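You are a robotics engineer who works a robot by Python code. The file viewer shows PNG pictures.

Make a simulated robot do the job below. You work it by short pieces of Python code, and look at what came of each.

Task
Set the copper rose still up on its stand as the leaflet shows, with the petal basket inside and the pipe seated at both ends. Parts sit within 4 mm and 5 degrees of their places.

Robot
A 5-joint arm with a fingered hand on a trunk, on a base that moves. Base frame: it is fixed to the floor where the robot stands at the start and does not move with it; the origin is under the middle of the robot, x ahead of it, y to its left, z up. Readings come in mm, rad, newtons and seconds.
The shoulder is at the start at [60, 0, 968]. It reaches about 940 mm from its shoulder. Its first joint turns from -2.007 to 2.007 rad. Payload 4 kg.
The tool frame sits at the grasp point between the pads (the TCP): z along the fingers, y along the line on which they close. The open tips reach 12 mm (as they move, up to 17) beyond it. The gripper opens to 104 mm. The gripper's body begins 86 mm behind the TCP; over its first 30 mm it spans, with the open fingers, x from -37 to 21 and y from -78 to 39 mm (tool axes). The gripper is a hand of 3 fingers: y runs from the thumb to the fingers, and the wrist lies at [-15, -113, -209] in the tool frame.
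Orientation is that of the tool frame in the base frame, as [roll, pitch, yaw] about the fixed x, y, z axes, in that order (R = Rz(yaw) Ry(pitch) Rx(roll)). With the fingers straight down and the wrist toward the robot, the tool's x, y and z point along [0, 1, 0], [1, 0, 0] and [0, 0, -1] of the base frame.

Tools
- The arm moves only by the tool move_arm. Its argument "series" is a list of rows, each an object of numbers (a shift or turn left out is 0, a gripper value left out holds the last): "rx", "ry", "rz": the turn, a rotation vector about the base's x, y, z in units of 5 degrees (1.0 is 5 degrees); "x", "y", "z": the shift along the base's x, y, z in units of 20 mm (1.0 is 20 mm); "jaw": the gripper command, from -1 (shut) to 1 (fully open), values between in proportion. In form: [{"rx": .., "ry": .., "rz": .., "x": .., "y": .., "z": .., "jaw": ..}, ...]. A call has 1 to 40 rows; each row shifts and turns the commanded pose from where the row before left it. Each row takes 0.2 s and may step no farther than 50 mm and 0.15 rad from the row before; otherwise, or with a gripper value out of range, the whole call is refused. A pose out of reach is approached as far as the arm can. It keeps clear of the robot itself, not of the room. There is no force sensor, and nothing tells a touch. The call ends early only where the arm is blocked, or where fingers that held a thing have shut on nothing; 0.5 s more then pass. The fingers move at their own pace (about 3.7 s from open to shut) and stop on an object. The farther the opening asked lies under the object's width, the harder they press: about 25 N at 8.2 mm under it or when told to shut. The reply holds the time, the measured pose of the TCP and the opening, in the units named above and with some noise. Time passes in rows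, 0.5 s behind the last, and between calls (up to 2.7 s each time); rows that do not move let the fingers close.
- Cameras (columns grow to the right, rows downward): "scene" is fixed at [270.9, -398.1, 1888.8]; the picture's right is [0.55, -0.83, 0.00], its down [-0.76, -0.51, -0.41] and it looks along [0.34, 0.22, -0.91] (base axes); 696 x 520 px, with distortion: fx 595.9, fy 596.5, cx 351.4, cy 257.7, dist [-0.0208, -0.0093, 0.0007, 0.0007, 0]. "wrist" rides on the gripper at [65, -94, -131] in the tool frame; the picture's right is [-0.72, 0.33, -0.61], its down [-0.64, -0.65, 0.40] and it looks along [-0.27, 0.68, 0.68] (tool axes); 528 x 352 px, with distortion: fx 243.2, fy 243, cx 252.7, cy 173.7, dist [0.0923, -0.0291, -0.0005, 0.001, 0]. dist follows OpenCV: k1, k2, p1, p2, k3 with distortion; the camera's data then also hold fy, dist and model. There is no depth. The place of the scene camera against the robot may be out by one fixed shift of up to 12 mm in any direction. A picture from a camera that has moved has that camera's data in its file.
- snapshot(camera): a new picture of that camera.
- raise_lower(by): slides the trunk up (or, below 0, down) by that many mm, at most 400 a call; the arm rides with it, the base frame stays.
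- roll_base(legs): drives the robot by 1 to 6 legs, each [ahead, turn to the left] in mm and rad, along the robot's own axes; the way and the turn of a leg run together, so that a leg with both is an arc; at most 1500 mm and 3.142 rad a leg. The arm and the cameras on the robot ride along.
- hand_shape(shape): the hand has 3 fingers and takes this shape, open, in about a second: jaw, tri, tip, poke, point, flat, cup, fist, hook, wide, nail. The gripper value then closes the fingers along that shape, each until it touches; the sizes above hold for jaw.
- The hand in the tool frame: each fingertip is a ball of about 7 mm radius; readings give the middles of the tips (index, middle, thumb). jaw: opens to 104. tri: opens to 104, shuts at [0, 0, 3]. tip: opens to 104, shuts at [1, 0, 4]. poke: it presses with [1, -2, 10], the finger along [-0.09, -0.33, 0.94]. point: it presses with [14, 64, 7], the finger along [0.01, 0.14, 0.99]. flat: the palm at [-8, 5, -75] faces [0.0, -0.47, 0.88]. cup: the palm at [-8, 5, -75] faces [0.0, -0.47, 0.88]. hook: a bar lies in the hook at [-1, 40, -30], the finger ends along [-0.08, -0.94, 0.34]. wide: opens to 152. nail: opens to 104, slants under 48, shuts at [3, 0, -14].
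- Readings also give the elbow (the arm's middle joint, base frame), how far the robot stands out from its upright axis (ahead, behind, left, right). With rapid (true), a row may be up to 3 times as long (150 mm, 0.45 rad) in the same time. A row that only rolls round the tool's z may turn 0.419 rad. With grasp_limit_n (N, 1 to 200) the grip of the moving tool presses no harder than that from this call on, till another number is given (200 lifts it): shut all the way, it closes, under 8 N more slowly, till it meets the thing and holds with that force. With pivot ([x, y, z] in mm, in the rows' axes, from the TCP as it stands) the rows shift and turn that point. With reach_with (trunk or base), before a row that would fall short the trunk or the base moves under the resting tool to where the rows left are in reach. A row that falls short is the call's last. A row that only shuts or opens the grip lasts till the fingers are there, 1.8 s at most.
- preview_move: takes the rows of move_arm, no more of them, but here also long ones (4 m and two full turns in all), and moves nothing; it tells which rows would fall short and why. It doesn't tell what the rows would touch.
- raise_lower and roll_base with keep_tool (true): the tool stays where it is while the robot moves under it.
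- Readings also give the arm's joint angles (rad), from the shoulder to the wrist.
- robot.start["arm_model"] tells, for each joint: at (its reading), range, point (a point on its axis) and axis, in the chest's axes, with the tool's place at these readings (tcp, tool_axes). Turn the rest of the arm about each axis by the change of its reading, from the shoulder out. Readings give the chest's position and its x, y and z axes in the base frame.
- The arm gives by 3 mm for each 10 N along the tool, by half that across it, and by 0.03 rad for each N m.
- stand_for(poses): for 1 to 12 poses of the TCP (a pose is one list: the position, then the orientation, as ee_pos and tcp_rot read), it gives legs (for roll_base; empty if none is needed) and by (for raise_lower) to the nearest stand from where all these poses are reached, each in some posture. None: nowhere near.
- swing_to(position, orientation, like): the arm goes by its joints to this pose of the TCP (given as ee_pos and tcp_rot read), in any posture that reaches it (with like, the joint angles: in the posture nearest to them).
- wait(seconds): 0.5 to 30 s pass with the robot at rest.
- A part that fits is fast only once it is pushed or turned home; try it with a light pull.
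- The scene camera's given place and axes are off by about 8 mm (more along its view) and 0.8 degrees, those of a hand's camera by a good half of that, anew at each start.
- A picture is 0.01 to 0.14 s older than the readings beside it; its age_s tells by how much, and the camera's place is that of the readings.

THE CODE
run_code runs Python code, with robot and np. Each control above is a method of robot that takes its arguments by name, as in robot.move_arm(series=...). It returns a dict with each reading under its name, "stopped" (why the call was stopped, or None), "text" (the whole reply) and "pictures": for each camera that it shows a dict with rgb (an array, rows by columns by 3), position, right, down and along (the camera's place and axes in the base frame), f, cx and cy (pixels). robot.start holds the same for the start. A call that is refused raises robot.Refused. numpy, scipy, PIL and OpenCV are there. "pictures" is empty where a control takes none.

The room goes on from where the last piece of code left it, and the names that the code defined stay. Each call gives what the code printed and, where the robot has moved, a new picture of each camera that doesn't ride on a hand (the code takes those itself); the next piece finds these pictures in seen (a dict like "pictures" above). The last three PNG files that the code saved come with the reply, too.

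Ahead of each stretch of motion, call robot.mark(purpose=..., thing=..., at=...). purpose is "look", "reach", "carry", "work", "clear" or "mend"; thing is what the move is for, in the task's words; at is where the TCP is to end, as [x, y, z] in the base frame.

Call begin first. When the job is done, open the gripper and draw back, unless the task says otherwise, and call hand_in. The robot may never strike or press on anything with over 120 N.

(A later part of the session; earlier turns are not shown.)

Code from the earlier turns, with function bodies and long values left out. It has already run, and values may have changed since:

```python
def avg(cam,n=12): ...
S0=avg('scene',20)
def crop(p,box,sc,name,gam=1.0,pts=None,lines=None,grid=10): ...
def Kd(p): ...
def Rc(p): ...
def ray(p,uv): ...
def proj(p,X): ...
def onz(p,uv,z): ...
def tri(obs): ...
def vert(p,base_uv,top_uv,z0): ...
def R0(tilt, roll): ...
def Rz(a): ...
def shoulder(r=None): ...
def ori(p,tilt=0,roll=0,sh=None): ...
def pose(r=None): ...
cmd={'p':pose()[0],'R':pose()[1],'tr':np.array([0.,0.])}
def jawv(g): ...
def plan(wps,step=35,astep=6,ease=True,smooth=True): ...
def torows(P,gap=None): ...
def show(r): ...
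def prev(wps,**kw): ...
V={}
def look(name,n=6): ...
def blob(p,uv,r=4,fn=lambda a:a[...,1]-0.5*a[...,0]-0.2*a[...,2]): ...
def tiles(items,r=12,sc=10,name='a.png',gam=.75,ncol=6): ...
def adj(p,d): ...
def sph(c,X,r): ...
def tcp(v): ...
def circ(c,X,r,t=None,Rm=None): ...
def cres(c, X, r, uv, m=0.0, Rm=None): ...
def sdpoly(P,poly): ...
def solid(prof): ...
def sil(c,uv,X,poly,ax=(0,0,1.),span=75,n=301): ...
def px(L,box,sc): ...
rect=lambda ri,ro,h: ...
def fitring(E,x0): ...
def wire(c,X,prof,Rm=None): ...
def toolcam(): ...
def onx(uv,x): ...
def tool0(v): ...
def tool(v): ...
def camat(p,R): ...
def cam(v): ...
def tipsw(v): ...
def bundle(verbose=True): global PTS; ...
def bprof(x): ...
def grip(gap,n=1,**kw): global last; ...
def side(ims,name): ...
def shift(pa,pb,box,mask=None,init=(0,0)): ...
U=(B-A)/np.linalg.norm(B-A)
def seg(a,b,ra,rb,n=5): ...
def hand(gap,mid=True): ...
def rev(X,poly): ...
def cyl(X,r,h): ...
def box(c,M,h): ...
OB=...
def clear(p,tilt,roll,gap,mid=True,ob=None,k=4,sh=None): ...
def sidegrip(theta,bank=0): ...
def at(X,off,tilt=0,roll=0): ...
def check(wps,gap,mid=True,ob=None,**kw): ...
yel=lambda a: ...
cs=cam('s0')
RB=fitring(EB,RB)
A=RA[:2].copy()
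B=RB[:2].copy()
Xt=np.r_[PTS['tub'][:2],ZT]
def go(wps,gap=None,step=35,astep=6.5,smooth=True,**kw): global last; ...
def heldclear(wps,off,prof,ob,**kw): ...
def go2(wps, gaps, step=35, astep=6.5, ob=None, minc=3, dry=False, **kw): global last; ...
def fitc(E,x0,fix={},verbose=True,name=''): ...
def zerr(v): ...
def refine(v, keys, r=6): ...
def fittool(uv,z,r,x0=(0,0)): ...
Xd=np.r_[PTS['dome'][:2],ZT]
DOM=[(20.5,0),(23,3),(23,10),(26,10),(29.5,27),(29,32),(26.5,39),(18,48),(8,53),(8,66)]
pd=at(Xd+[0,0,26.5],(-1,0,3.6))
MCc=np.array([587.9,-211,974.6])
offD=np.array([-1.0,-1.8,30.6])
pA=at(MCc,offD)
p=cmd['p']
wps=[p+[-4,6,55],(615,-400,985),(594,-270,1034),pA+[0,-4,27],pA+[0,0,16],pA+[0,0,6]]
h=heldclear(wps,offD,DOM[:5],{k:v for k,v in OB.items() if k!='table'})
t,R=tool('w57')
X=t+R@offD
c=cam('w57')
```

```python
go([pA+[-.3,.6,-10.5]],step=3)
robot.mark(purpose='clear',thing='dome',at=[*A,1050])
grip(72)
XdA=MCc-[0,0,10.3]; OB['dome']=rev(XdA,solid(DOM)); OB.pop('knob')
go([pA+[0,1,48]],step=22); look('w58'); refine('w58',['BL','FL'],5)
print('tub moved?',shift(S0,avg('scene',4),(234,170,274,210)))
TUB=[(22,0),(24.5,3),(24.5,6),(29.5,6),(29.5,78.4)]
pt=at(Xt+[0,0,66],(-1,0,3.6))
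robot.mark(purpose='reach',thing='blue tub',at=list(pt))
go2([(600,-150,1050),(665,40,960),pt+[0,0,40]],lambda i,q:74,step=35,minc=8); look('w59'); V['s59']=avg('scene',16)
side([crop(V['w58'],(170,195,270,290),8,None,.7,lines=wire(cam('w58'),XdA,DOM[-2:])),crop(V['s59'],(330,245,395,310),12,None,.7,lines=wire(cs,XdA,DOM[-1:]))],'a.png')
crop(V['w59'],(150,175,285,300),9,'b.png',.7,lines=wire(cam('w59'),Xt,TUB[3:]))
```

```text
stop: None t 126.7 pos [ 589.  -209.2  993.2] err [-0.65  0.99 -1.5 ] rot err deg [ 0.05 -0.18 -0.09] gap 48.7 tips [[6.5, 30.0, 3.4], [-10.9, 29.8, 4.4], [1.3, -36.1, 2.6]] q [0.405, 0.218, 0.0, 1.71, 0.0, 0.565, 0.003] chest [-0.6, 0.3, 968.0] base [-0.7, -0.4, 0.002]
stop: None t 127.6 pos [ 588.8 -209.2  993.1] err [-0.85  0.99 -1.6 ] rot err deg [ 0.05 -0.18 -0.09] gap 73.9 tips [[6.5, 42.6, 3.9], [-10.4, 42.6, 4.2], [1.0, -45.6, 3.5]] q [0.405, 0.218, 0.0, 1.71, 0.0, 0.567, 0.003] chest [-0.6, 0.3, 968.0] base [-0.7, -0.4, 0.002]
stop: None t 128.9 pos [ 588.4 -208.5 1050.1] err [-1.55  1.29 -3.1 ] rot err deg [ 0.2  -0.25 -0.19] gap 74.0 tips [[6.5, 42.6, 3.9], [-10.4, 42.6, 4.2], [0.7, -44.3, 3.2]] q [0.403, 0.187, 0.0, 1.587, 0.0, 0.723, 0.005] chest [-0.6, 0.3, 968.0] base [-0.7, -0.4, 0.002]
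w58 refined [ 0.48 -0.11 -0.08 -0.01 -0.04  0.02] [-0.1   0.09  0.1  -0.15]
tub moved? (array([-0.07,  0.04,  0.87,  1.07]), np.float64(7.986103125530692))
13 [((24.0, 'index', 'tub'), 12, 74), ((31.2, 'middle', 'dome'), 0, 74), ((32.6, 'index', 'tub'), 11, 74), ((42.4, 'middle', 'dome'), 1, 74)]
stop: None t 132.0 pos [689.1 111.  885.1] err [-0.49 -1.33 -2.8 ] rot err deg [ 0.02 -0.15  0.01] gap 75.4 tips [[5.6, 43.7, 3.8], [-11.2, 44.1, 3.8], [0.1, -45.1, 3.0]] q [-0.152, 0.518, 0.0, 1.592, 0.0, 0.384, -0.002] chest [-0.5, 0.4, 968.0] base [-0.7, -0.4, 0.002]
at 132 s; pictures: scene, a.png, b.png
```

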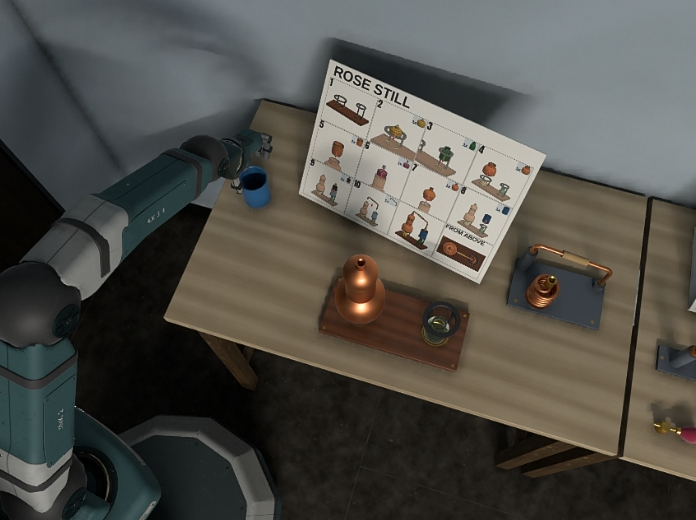

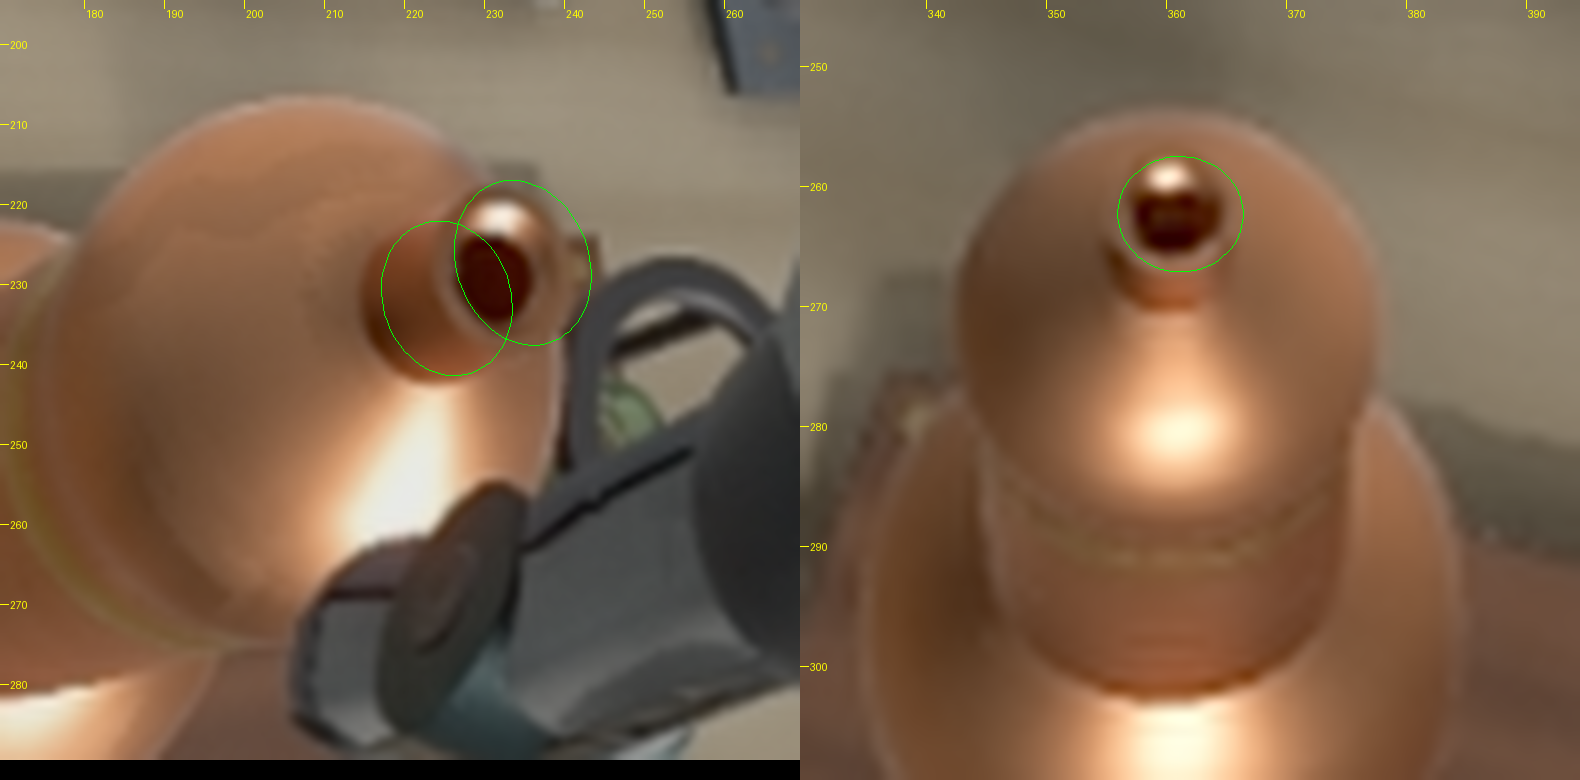

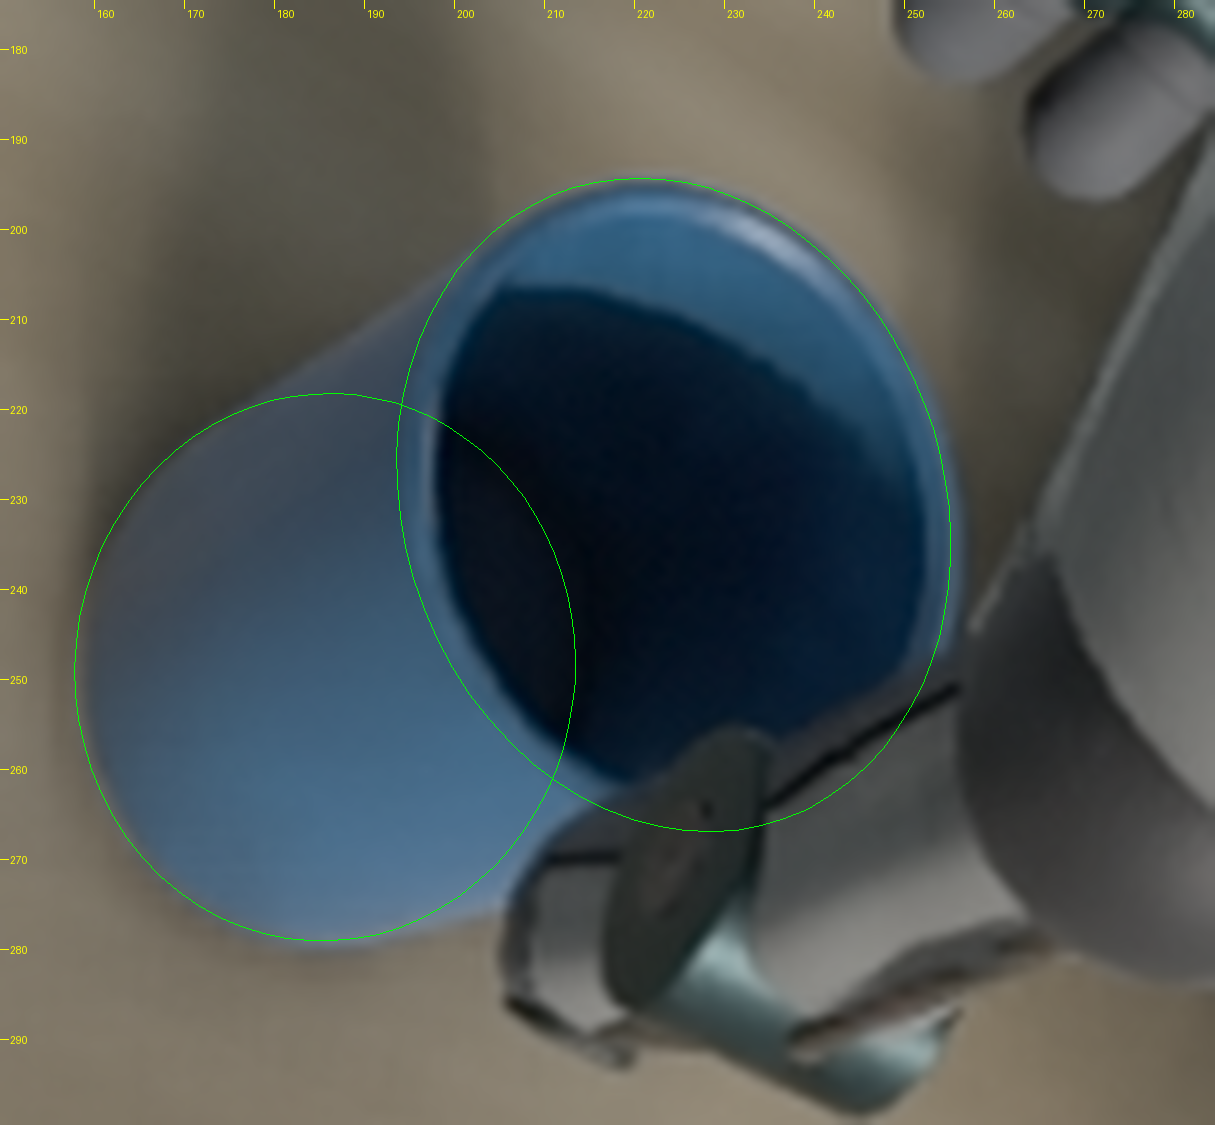

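```python
SD=tri([(cam('w58'),(232.3,228.3)),(cs,(360.7,262.3))]); print(SD)
go([pt+[0,0,1]],step=16)
grip(0,grasp_limit_n=15); look('w60')
t,R=tool('w60'); offT=(Xt-t)@R; print(offT)
robot.mark(purpose='carry',thing='blue tub',at=[*B,944])
go([cmd['p']+[0,0,10]],step=10); look('w61')
side([crop(V[v],(165,165,295,290),6,None,.7,lines=wire(camat(t,R),Xt,TUB[3:])) for v in('w60','w61')],'a.png')
```

```text
(array([ 587.79, -209.91, 1029.2 ]), [array([ 0.1, -0.6]), array([-0.1,  0.3])])
stop: None t 133.2 pos [687.7 111.8 847. ] err [-1.89 -0.53 -1.9 ] rot err deg [ 0.01 -0.03 -0.1 ] gap 75.4 tips [[5.6, 43.7, 3.8], [-11.2, 44.1, 3.8], [0.1, -45.1, 3.0]] q [-0.152, 0.569, 0.0, 1.628, 0.0, 0.295, 0.0] chest [-0.5, 0.4, 968.0] base [-0.7, -0.4, 0.002]
stop: None t 134.9 pos [687.6 111.7 847. ] err [-1.99 -0.63 -1.9 ] rot err deg [ 0.01 -0.03 -0.1 ] gap 50.9 tips [[6.0, 31.6, 3.2], [-10.9, 31.2, 4.0], [-0.4, -35.5, 2.9]] q [-0.152, 0.569, 0.0, 1.628, 0.0, 0.295, -0.002] chest [-0.5, 0.4, 968.0] base [-0.7, -0.4, 0.002]
[-0.72  1.33 69.03]
stop: None t 135.5 pos [688.5 112.6 856.7] err [-1.09  0.27 -2.2 ] rot err deg [ 0.01 -0.03 -0.1 ] gap 50.3 tips [[7.3, 32.0, 4.3], [-11.3, 30.9, 4.3], [-0.4, -35.5, 2.9]] q [-0.152, 0.555, 0.0, 1.621, 0.0, 0.318, -0.002] chest [-0.6, 0.4, 968.0] base [-0.7, -0.4, 0.002]
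at 135 s; pictures: scene, a.png
```

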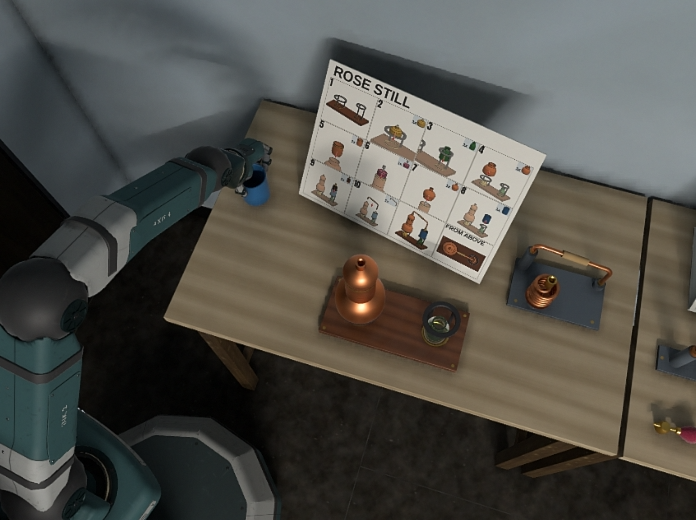

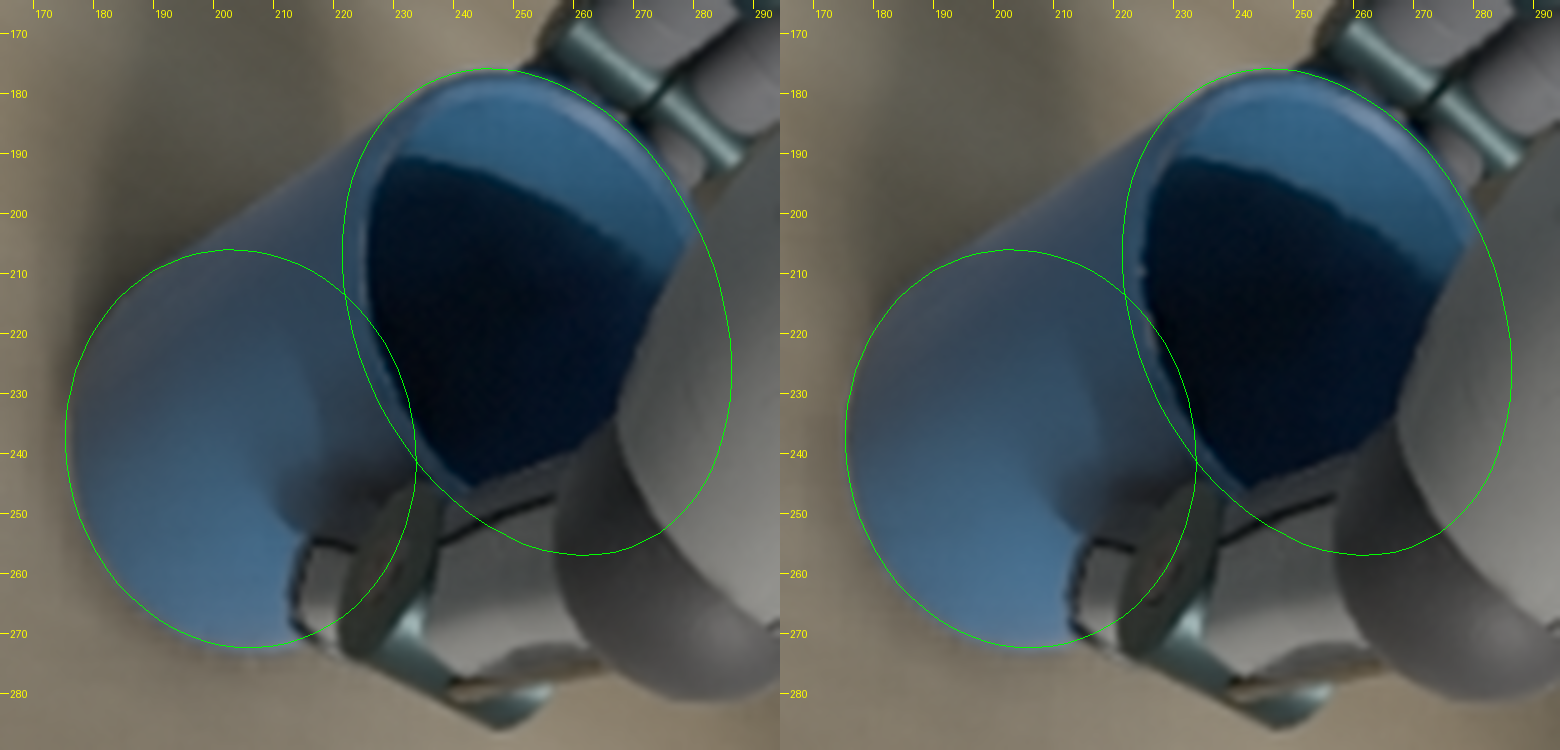

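```python
offT=np.array([-.9,.6,69.]); OB.pop('tub'); XdA=SD[0]-[0,0,67]; OB['dome']=rev(XdA,solid(DOM))
pB=at(RB[:3],offT); p=cmd['p']
wps=[p+[3,-12,50],(708,-50,985),(712,-220,998),(672,-328,985),pB+[5,2,20],pB+[0,0,7]]
h=heldclear(wps,offT,TUB,{k:v for k,v in OB.items() if k!='table'}); print(h); assert h[0][0][0]>5
check(wps,50); assert min(clear(q[:3],0,0,50,True,None,1)[0][0] for q in plan(wps,step=8))>20
go(wps,step=32); look('w62'); V['s62']=avg('scene',8)
t,R=tool('w62'); X=t+R@offT; print(X-RB[:3])
c=cam('w62'); crop(V['w62'],(0,0,528,352),3,'a.png',.7,grid=20,lines=wire(c,X,TUB[3:])+[circ(c,RB[:3],33.4)])
crop(V['s62'],(405,275,485,355),10,'b.png',.7,lines=wire(cs,np.r_[B,X[2]],TUB[3:]))
crop(V['w62'],(150,170,290,295),8,'c.png',.7,lines=wire(c,X,TUB[3:])+[circ(c,RB[:3],33.4)])
```

```text
[((8.1, [630.0, -354.0, 956.0]), 'ringB'), ((11.6, [630.0, -354.0, 956.0]), 'leg2'), ((12.1, [630.0, -354.0, 956.0]), 'leg3'), ((32.6, [630.0, -354.0, 956.0]), 'flask')]
(49.5, 'camera', 'dome') [630.0, -354.0, 956.0, 0.0, 0.0]
(53.9, 'thumb', 'dome') [710.0, -239.0, 998.0, 0.0, 0.0]
(73.7, 'middle', 'leaflet') [690.0, 112.0, 863.0, 0.0, 0.0]
(81.0, 'index', 'leaflet') [701.0, 40.0, 957.0, 0.0, 0.0]
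stop: None t 139.9 pos [ 631.7 -355.4  953.5] err [ 1.81 -1.05 -2.2 ] rot err deg [-0.08  0.09 -0.  ] gap 50.3 tips [[7.3, 32.0, 4.3], [-11.3, 30.9, 4.3], [-0.4, -35.5, 2.9]] q [0.579, 0.555, 0.0, 1.33, 0.0, 0.611, -0.002] chest [-0.4, 0.2, 968.0] base [-0.7, -0.4, 0.002]
[ 0.94 -0.59  5.38]
at 140 s; pictures: scene, a.png, b.png, c.png
```

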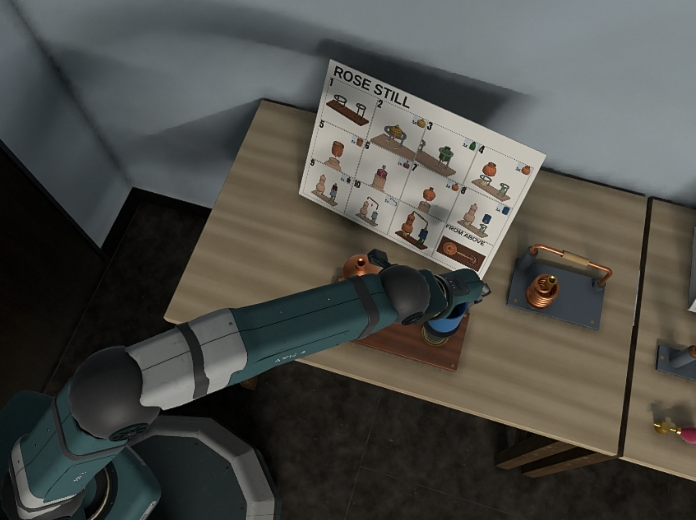

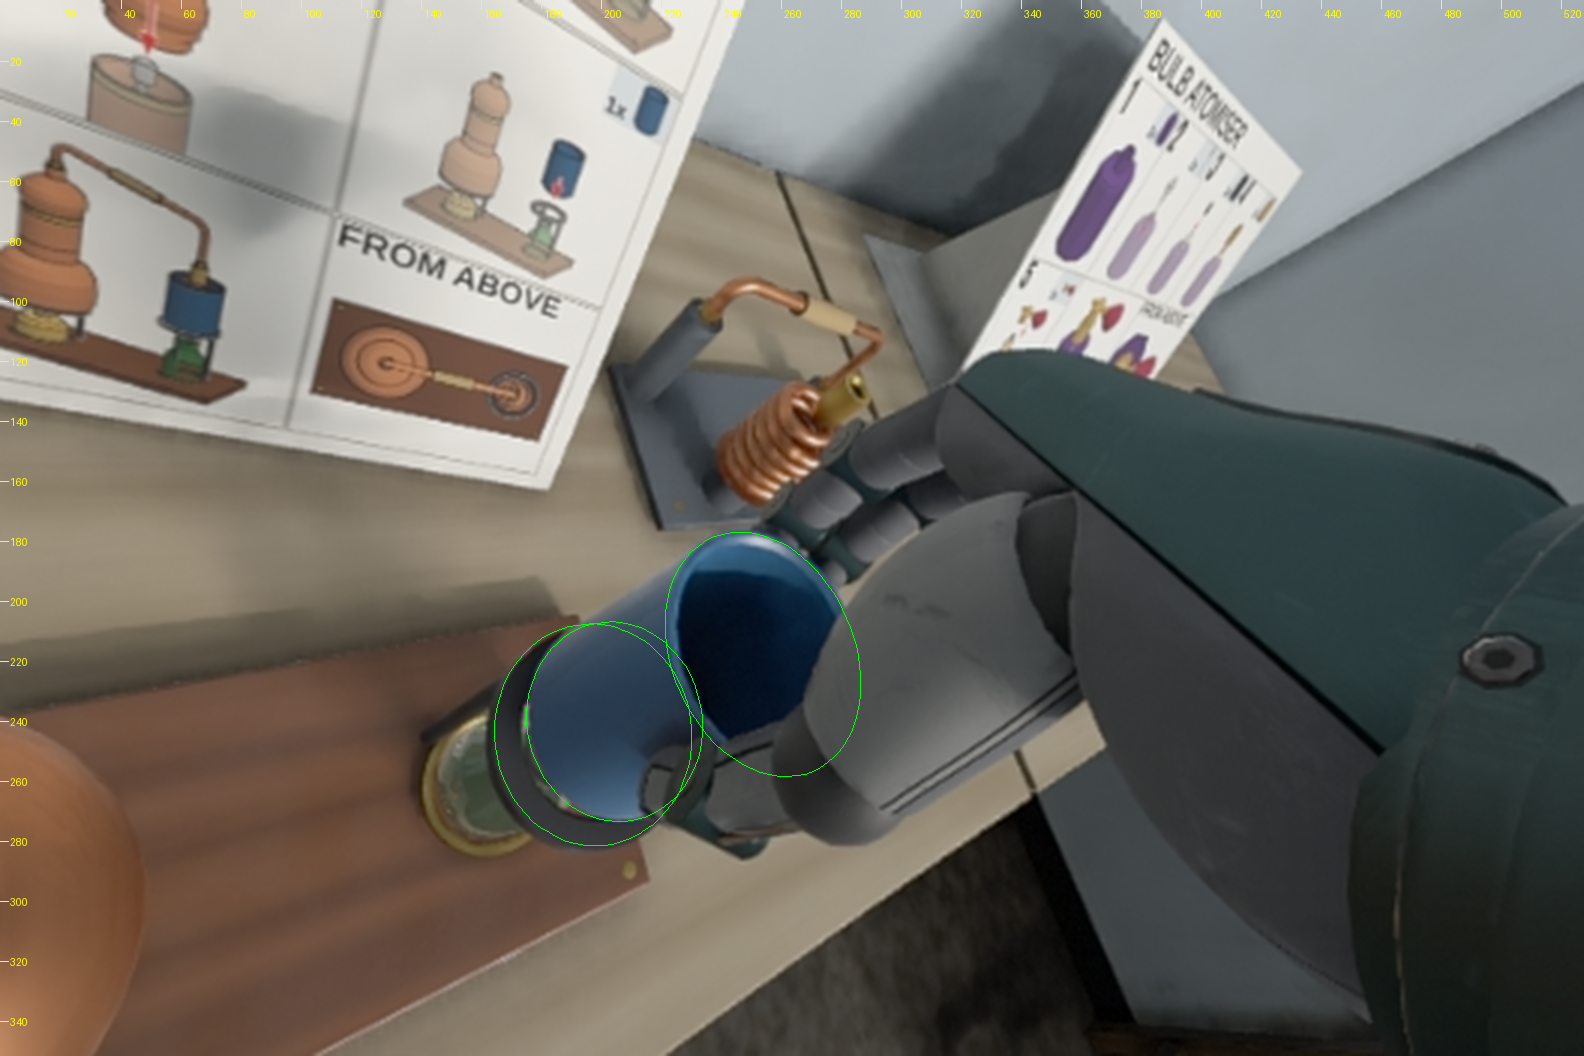

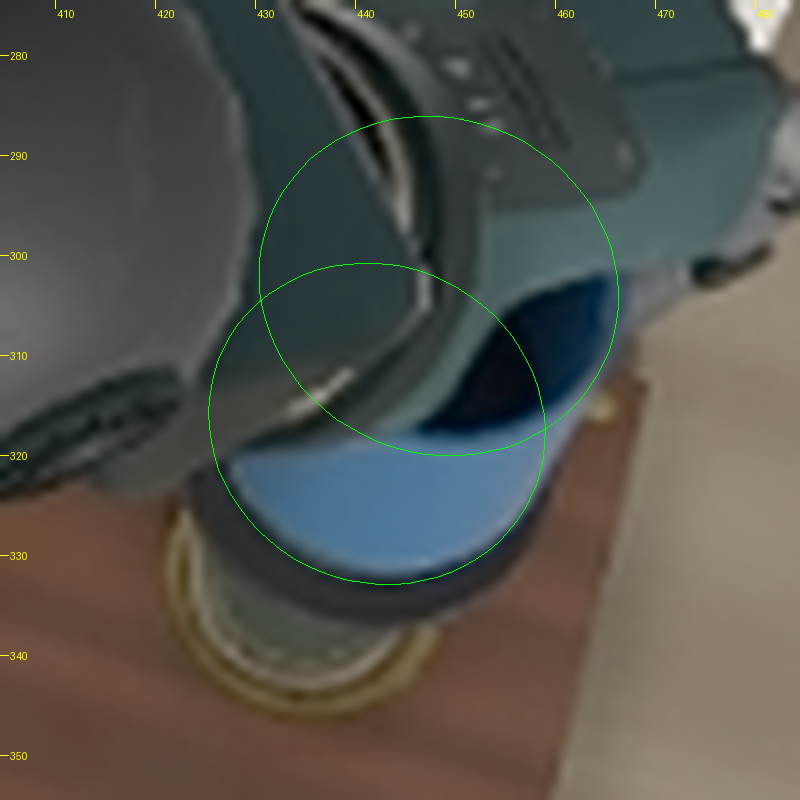

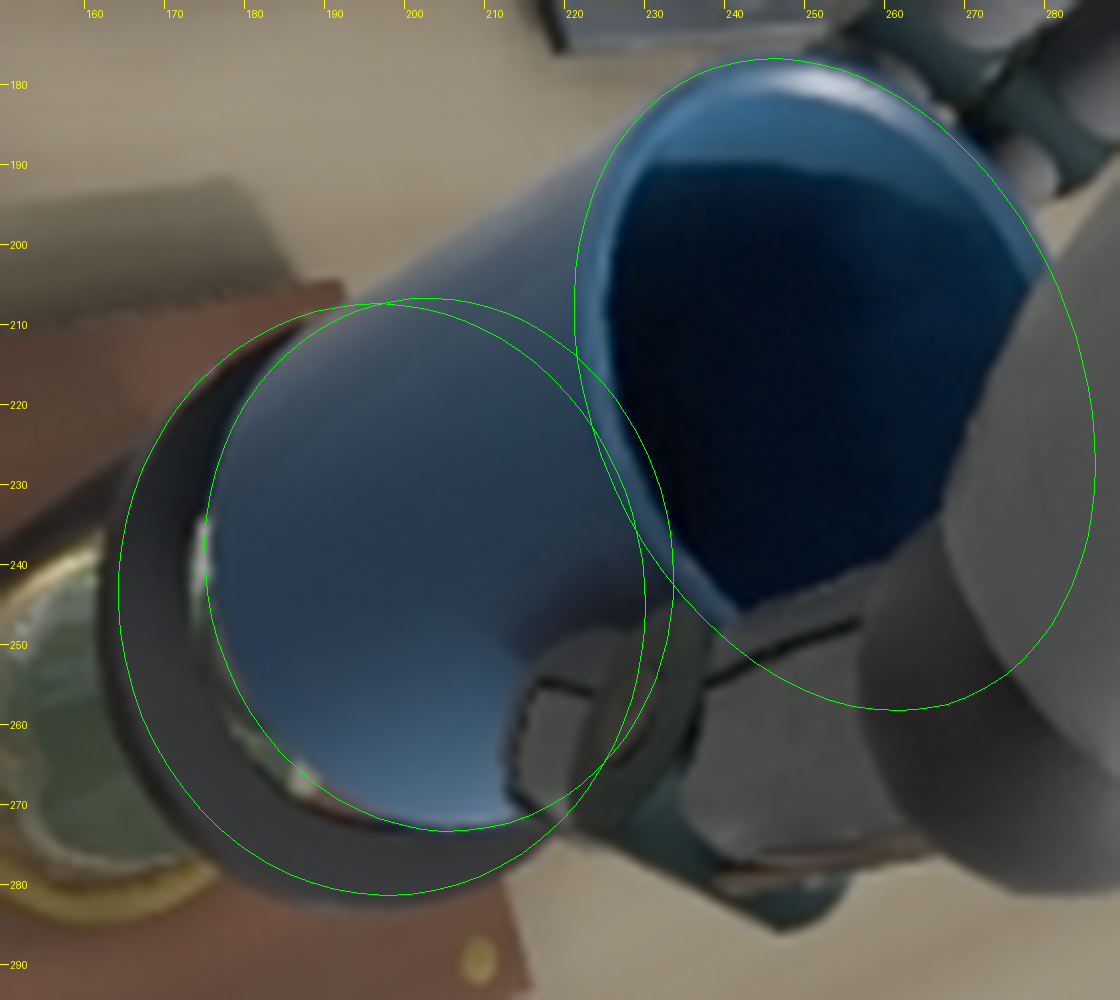

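```python
go([pB+[-1.2,.5,3.5],pB+[-1.2,.5,-6.5]],step=4); look('w63'); V['s63']=avg('scene',8)
t,R=tool('w63'); X=t+R@offT; print(X-RB[:3],zerr('w63'),shift(V['w62'],V['w63'],(216,205,240,240))[0])
side([crop(V['w63'],(150,170,290,295),6,None,.7),crop(V['s63'],(405,275,485,355),9,None,.7)],'a.png')
```

```text
stop: None t 141.3 pos [ 627.8 -353.8  940.6] err [-0.89  0.05 -1.6 ] rot err deg [-0.08  0.09  0.02] gap 50.3 tips [[7.3, 32.0, 4.3], [-11.3, 30.9, 4.3], [-0.4, -35.5, 2.9]] q [0.579, 0.555, 0.0, 1.367, 0.0, 0.574, -0.002] chest [-0.5, 0.2, 968.0] base [-0.7, -0.4, 0.002]
[-1.87  0.05 -7.77] [-0.89 -0.58 -1.61] [-0.07 -0.11  0.97 -0.3 ]
at 141 s; pictures: scene, a.png
```

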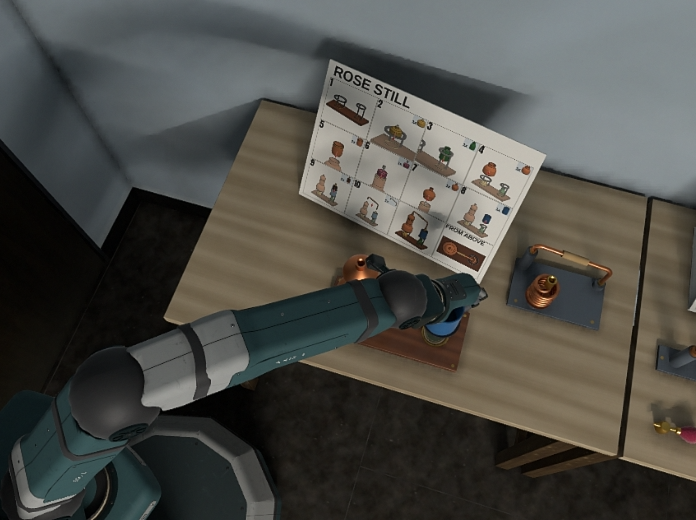

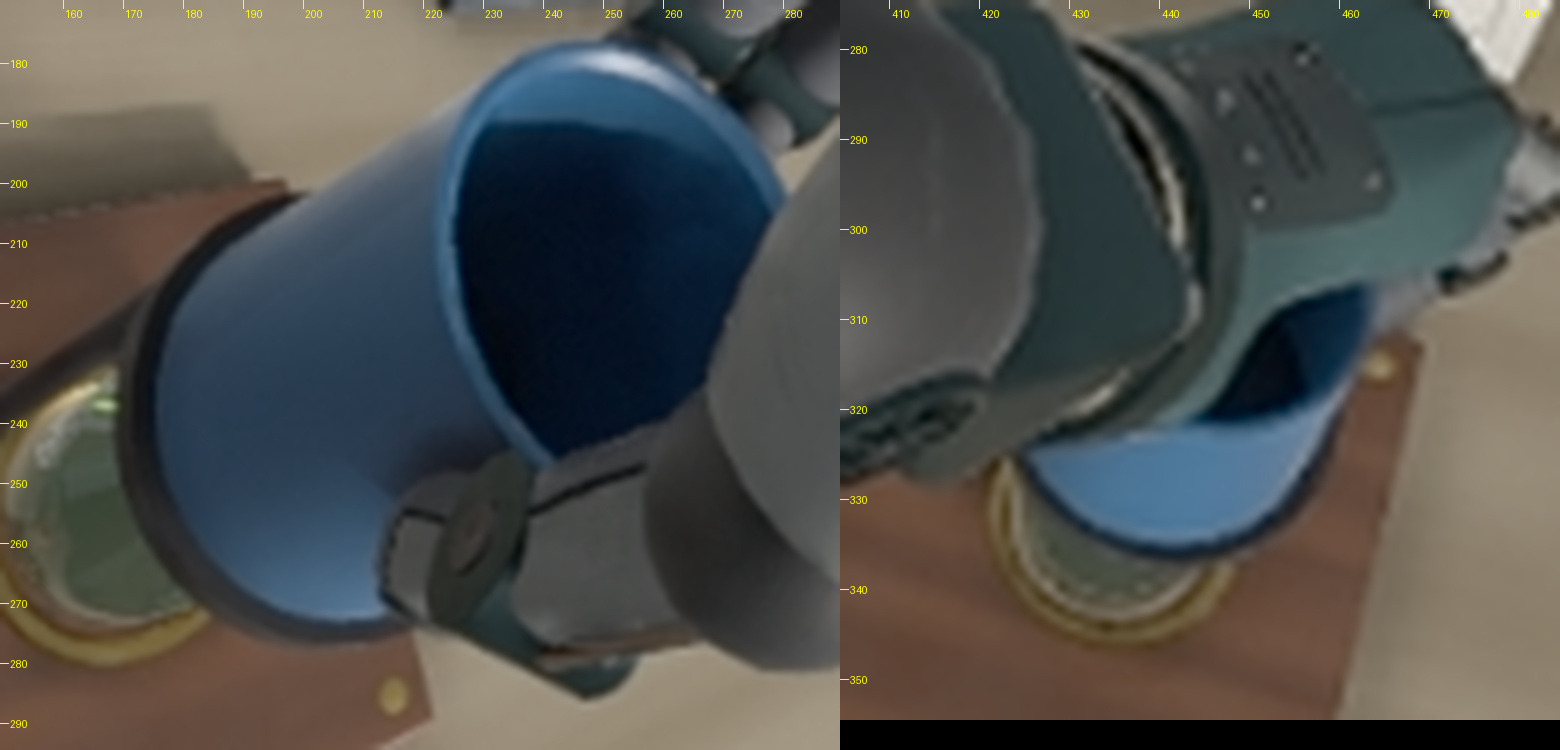

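```python
go([pB+[-.2,.5,-9]],step=3); look('w64')
t,R=tool('w64'); X=t+R@offT; print(X-RB[:3],zerr('w64'),shift(V['w63'],V['w64'],(216,205,240,240))[0])
crop(V['w62'],(195,80,305,185),10,'a.png',.7,grid=5); crop(V['w12'],(255,50,365,150),10,'b.png',.7,grid=5); crop(V['w15'],(100,90,220,195),10,'c.png',.7,grid=5)
```

```text
stop: None t 141.7 pos [ 631.2 -354.4  938.2] err [ 1.51 -0.55 -1.5 ] rot err deg [-0.08  0.09 -0.03] gap 50.3 tips [[7.3, 32.0, 4.3], [-11.3, 30.9, 4.3], [-0.4, -35.5, 2.9]] q [0.579, 0.56, 0.0, 1.361, 0.0, 0.574, -0.002] chest [-0.5, 0.3, 968.0] base [-0.7, -0.4, 0.002]
[ 0.21 -0.21 -9.46] [ 0.73 -0.99 -0.39] [-0.12 -0.24  1.04 -0.32]
at 142 s; pictures: scene, a.png, b.png, c.png
```

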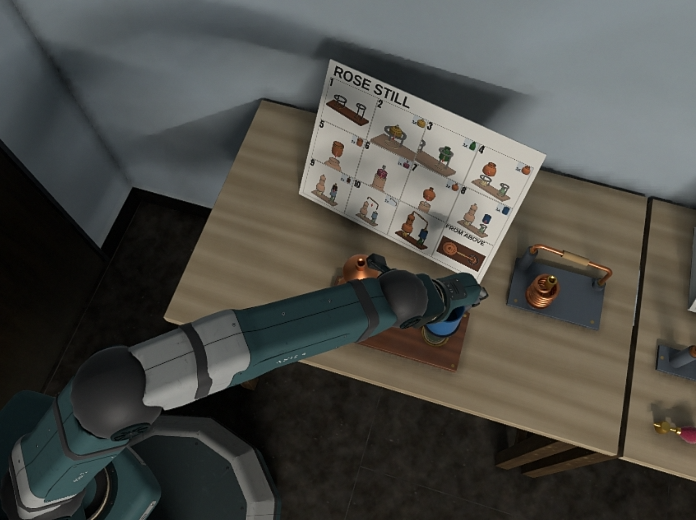

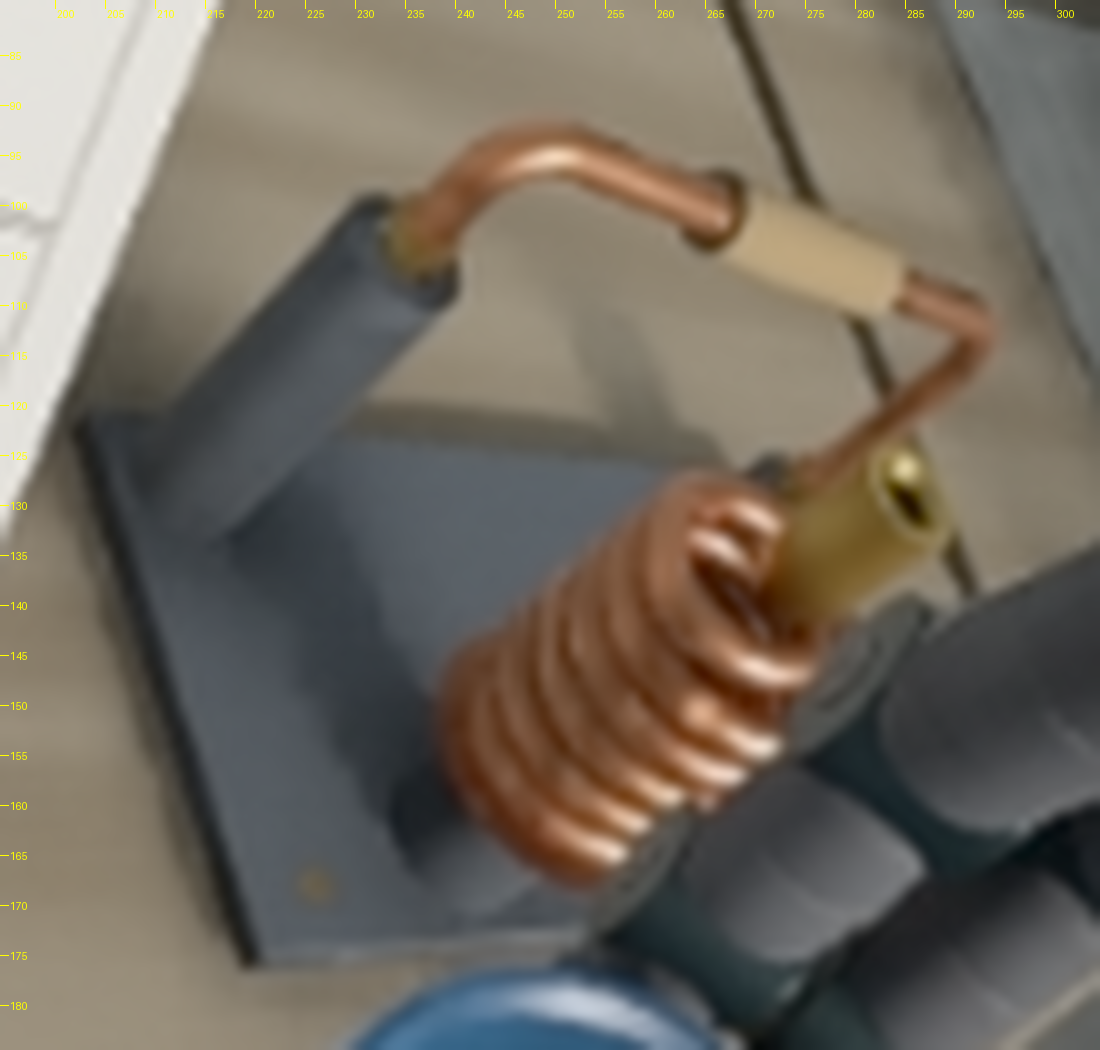

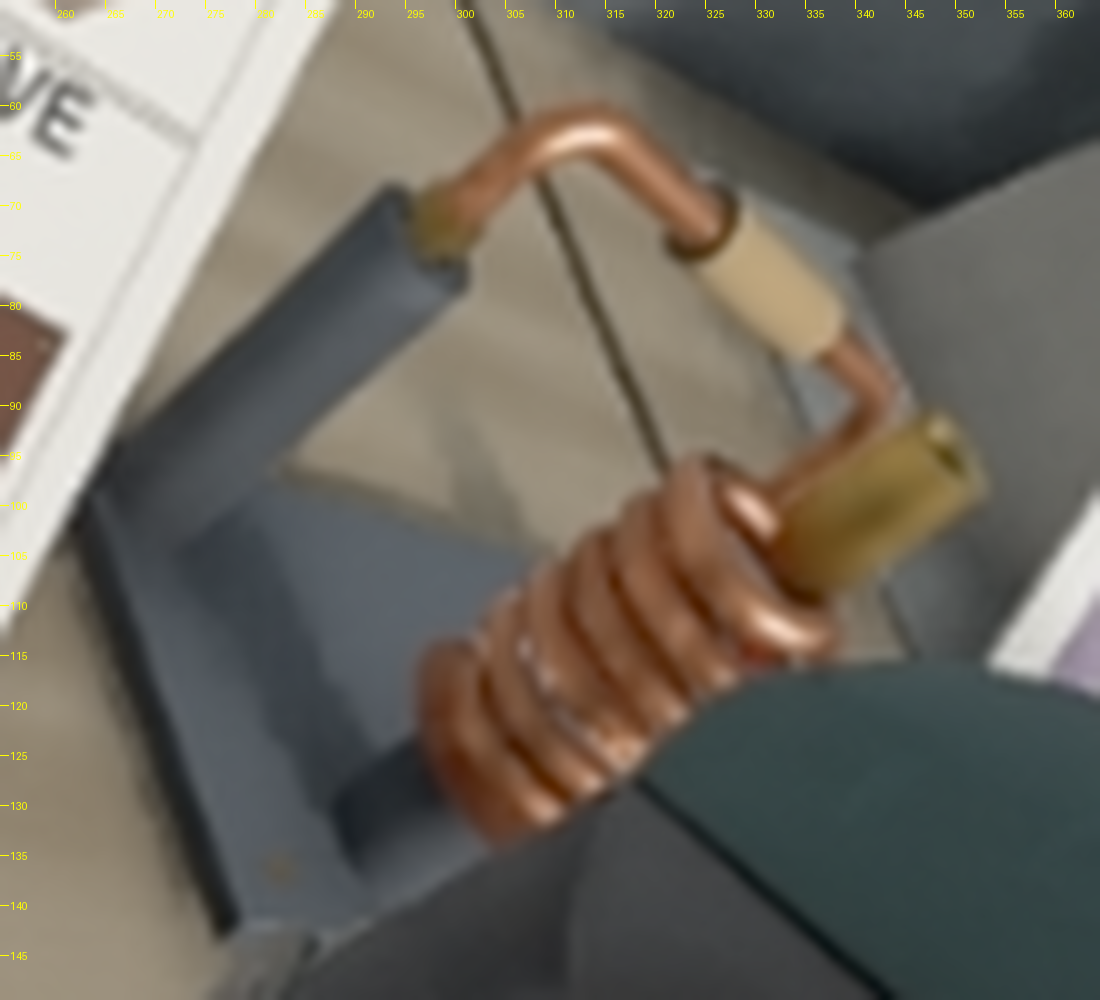

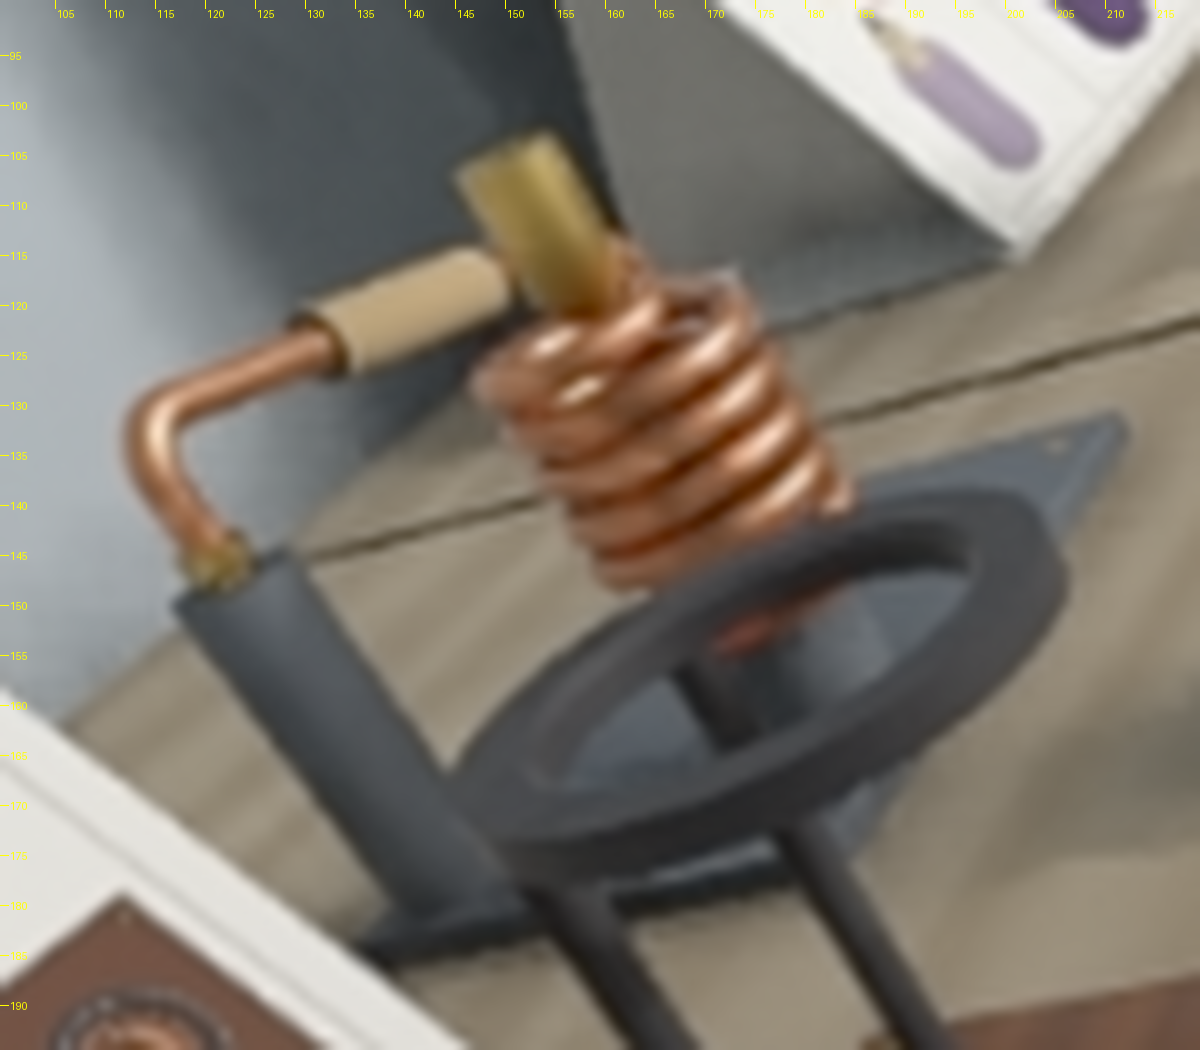

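```python
robot.mark(purpose='clear',thing='blue tub',at=[*B,985])
grip(74)
go([cmd['p']+[0,-2,45]],step=20); look('w65'); refine('w65',['FR'],5)
XtB=RB[:3]-[0,0,9.3]; OB['tub']=rev(XtB,solid(TUB))
def T(obs): 
    X,r=tri([(cam(v),uv) for v,uv in obs.items()]); print(X,[a.tolist() for a in r]); return X
for v in('w62',):
    print(proj(cam(v),PTS['hL']),(226.1,167.9))
PL=T({'s0':(532.2,250.8),'w62':(236.2,103.3),'w12':(298.6,71.8),'w15':(121,145.6)})
PRr=T({'s0':(600,282),'w53':(206.5,39.8)})
S1_=T({'s0':(562.5,253.3),'w62':(265.7,100.6),'w12':(324.7,71.6),'w15':(131.6,123.8)})
S2_=T({'s0':(587.7,262.2),'w62':(283,107.8),'w12':(336.5,82.3)})
CO=T({'s0':(551.7,279.3),'w62':(285.3,128.8),'w12':(349.4,95.2),'w15':(149.8,104.7),'w1':(283.4,18.7)})
print(np.linalg.norm((PRr-PL)[:2]),np.degrees(np.arctan2(*(PRr-PL)[[1,0]])),np.degrees(np.arctan2(U[1],U[0])),np.degrees(np.arcsin((S2_-S1_)[2]/np.linalg.norm(S2_-S1_))))
c=cam('w65'); crop(V['w65'],(130,90,320,310),6,'a.png',.6,lines=wire(c,XtB,TUB[3:]),pts=proj(c,np.array([PL,PRr,S1_,S2_,CO])))
COI=[(8.5,0),(8.5,-28),(23,-36),(23,-80),(25,-86)]
side([crop(V['w53'],(100,0,235,120),7,None,.7,lines=wire(cam('w53'),CO,COI)),crop(V['w1'],(225,5,295,90),10,None,.7,lines=wire(cam('w1'),CO,COI))],'b.png')
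crop(V['w3'],(275,95,330,150),14,'c.png',1)
```

```text
stop: None t 142.8 pos [ 630.7 -355.8  938.7] err [ 1.01 -1.95 -1.  ] rot err deg [-0.01  0.19 -0.03] gap 74.4 tips [[6.3, 43.9, 3.5], [-11.0, 43.9, 4.1], [0.2, -46.0, 4.0]] q [0.579, 0.562, 0.0, 1.363, 0.0, 0.572, -0.002] chest [-0.6, 0.3, 968.0] base [-0.7, -0.4, 0.002]
stop: None t 143.9 pos [ 628.6 -355.5  983.6] err [-1.09  0.35 -1.1 ] rot err deg [-0.08  0.09  0.12] gap 74.5 tips [[6.3, 43.9, 3.5], [-11.0, 43.9, 4.1], [0.5, -45.3, 2.6]] q [0.581, 0.531, 0.0, 1.281, 0.0, 0.684, -0.003] chest [-0.6, 0.3, 968.0] base [-0.7, -0.4, 0.002]
w65 refined [ 0.39  0.23 -0.11  0.02 -0.03  0.  ] [-0.07 -0.08]
[226.13 167.74] (226.1, 167.9)
[ 848.83 -432.88  860.82] [[-0.2, -0.5], [0.1, 0.1], [0.3, 0.1], [0.4, 0.1]]
[ 890.48 -577.51  805.75] [[0.1, 0.4], [-0.4, -0.5]]
[ 864.13 -482.65  878.8 ] [[-0.1, -0.0], [0.5, -0.1], [0.2, 0.1], [-0.2, 0.5]]
[ 876.15 -531.39  872.  ] [[0.1, 0.6], [-0.2, -0.3], [0.1, -0.4]]
[ 791.77 -486.06  903.8 ] [[-0.1, 0.3], [0.4, 0.1], [0.3, -0.6], [0.1, 0.5], [-0.2, -0.0]]
150.5123386135421 -73.93810457048527 -74.13211162571031 -7.711993668314355
at 144 s; pictures: scene, a.png, b.png, c.png
```

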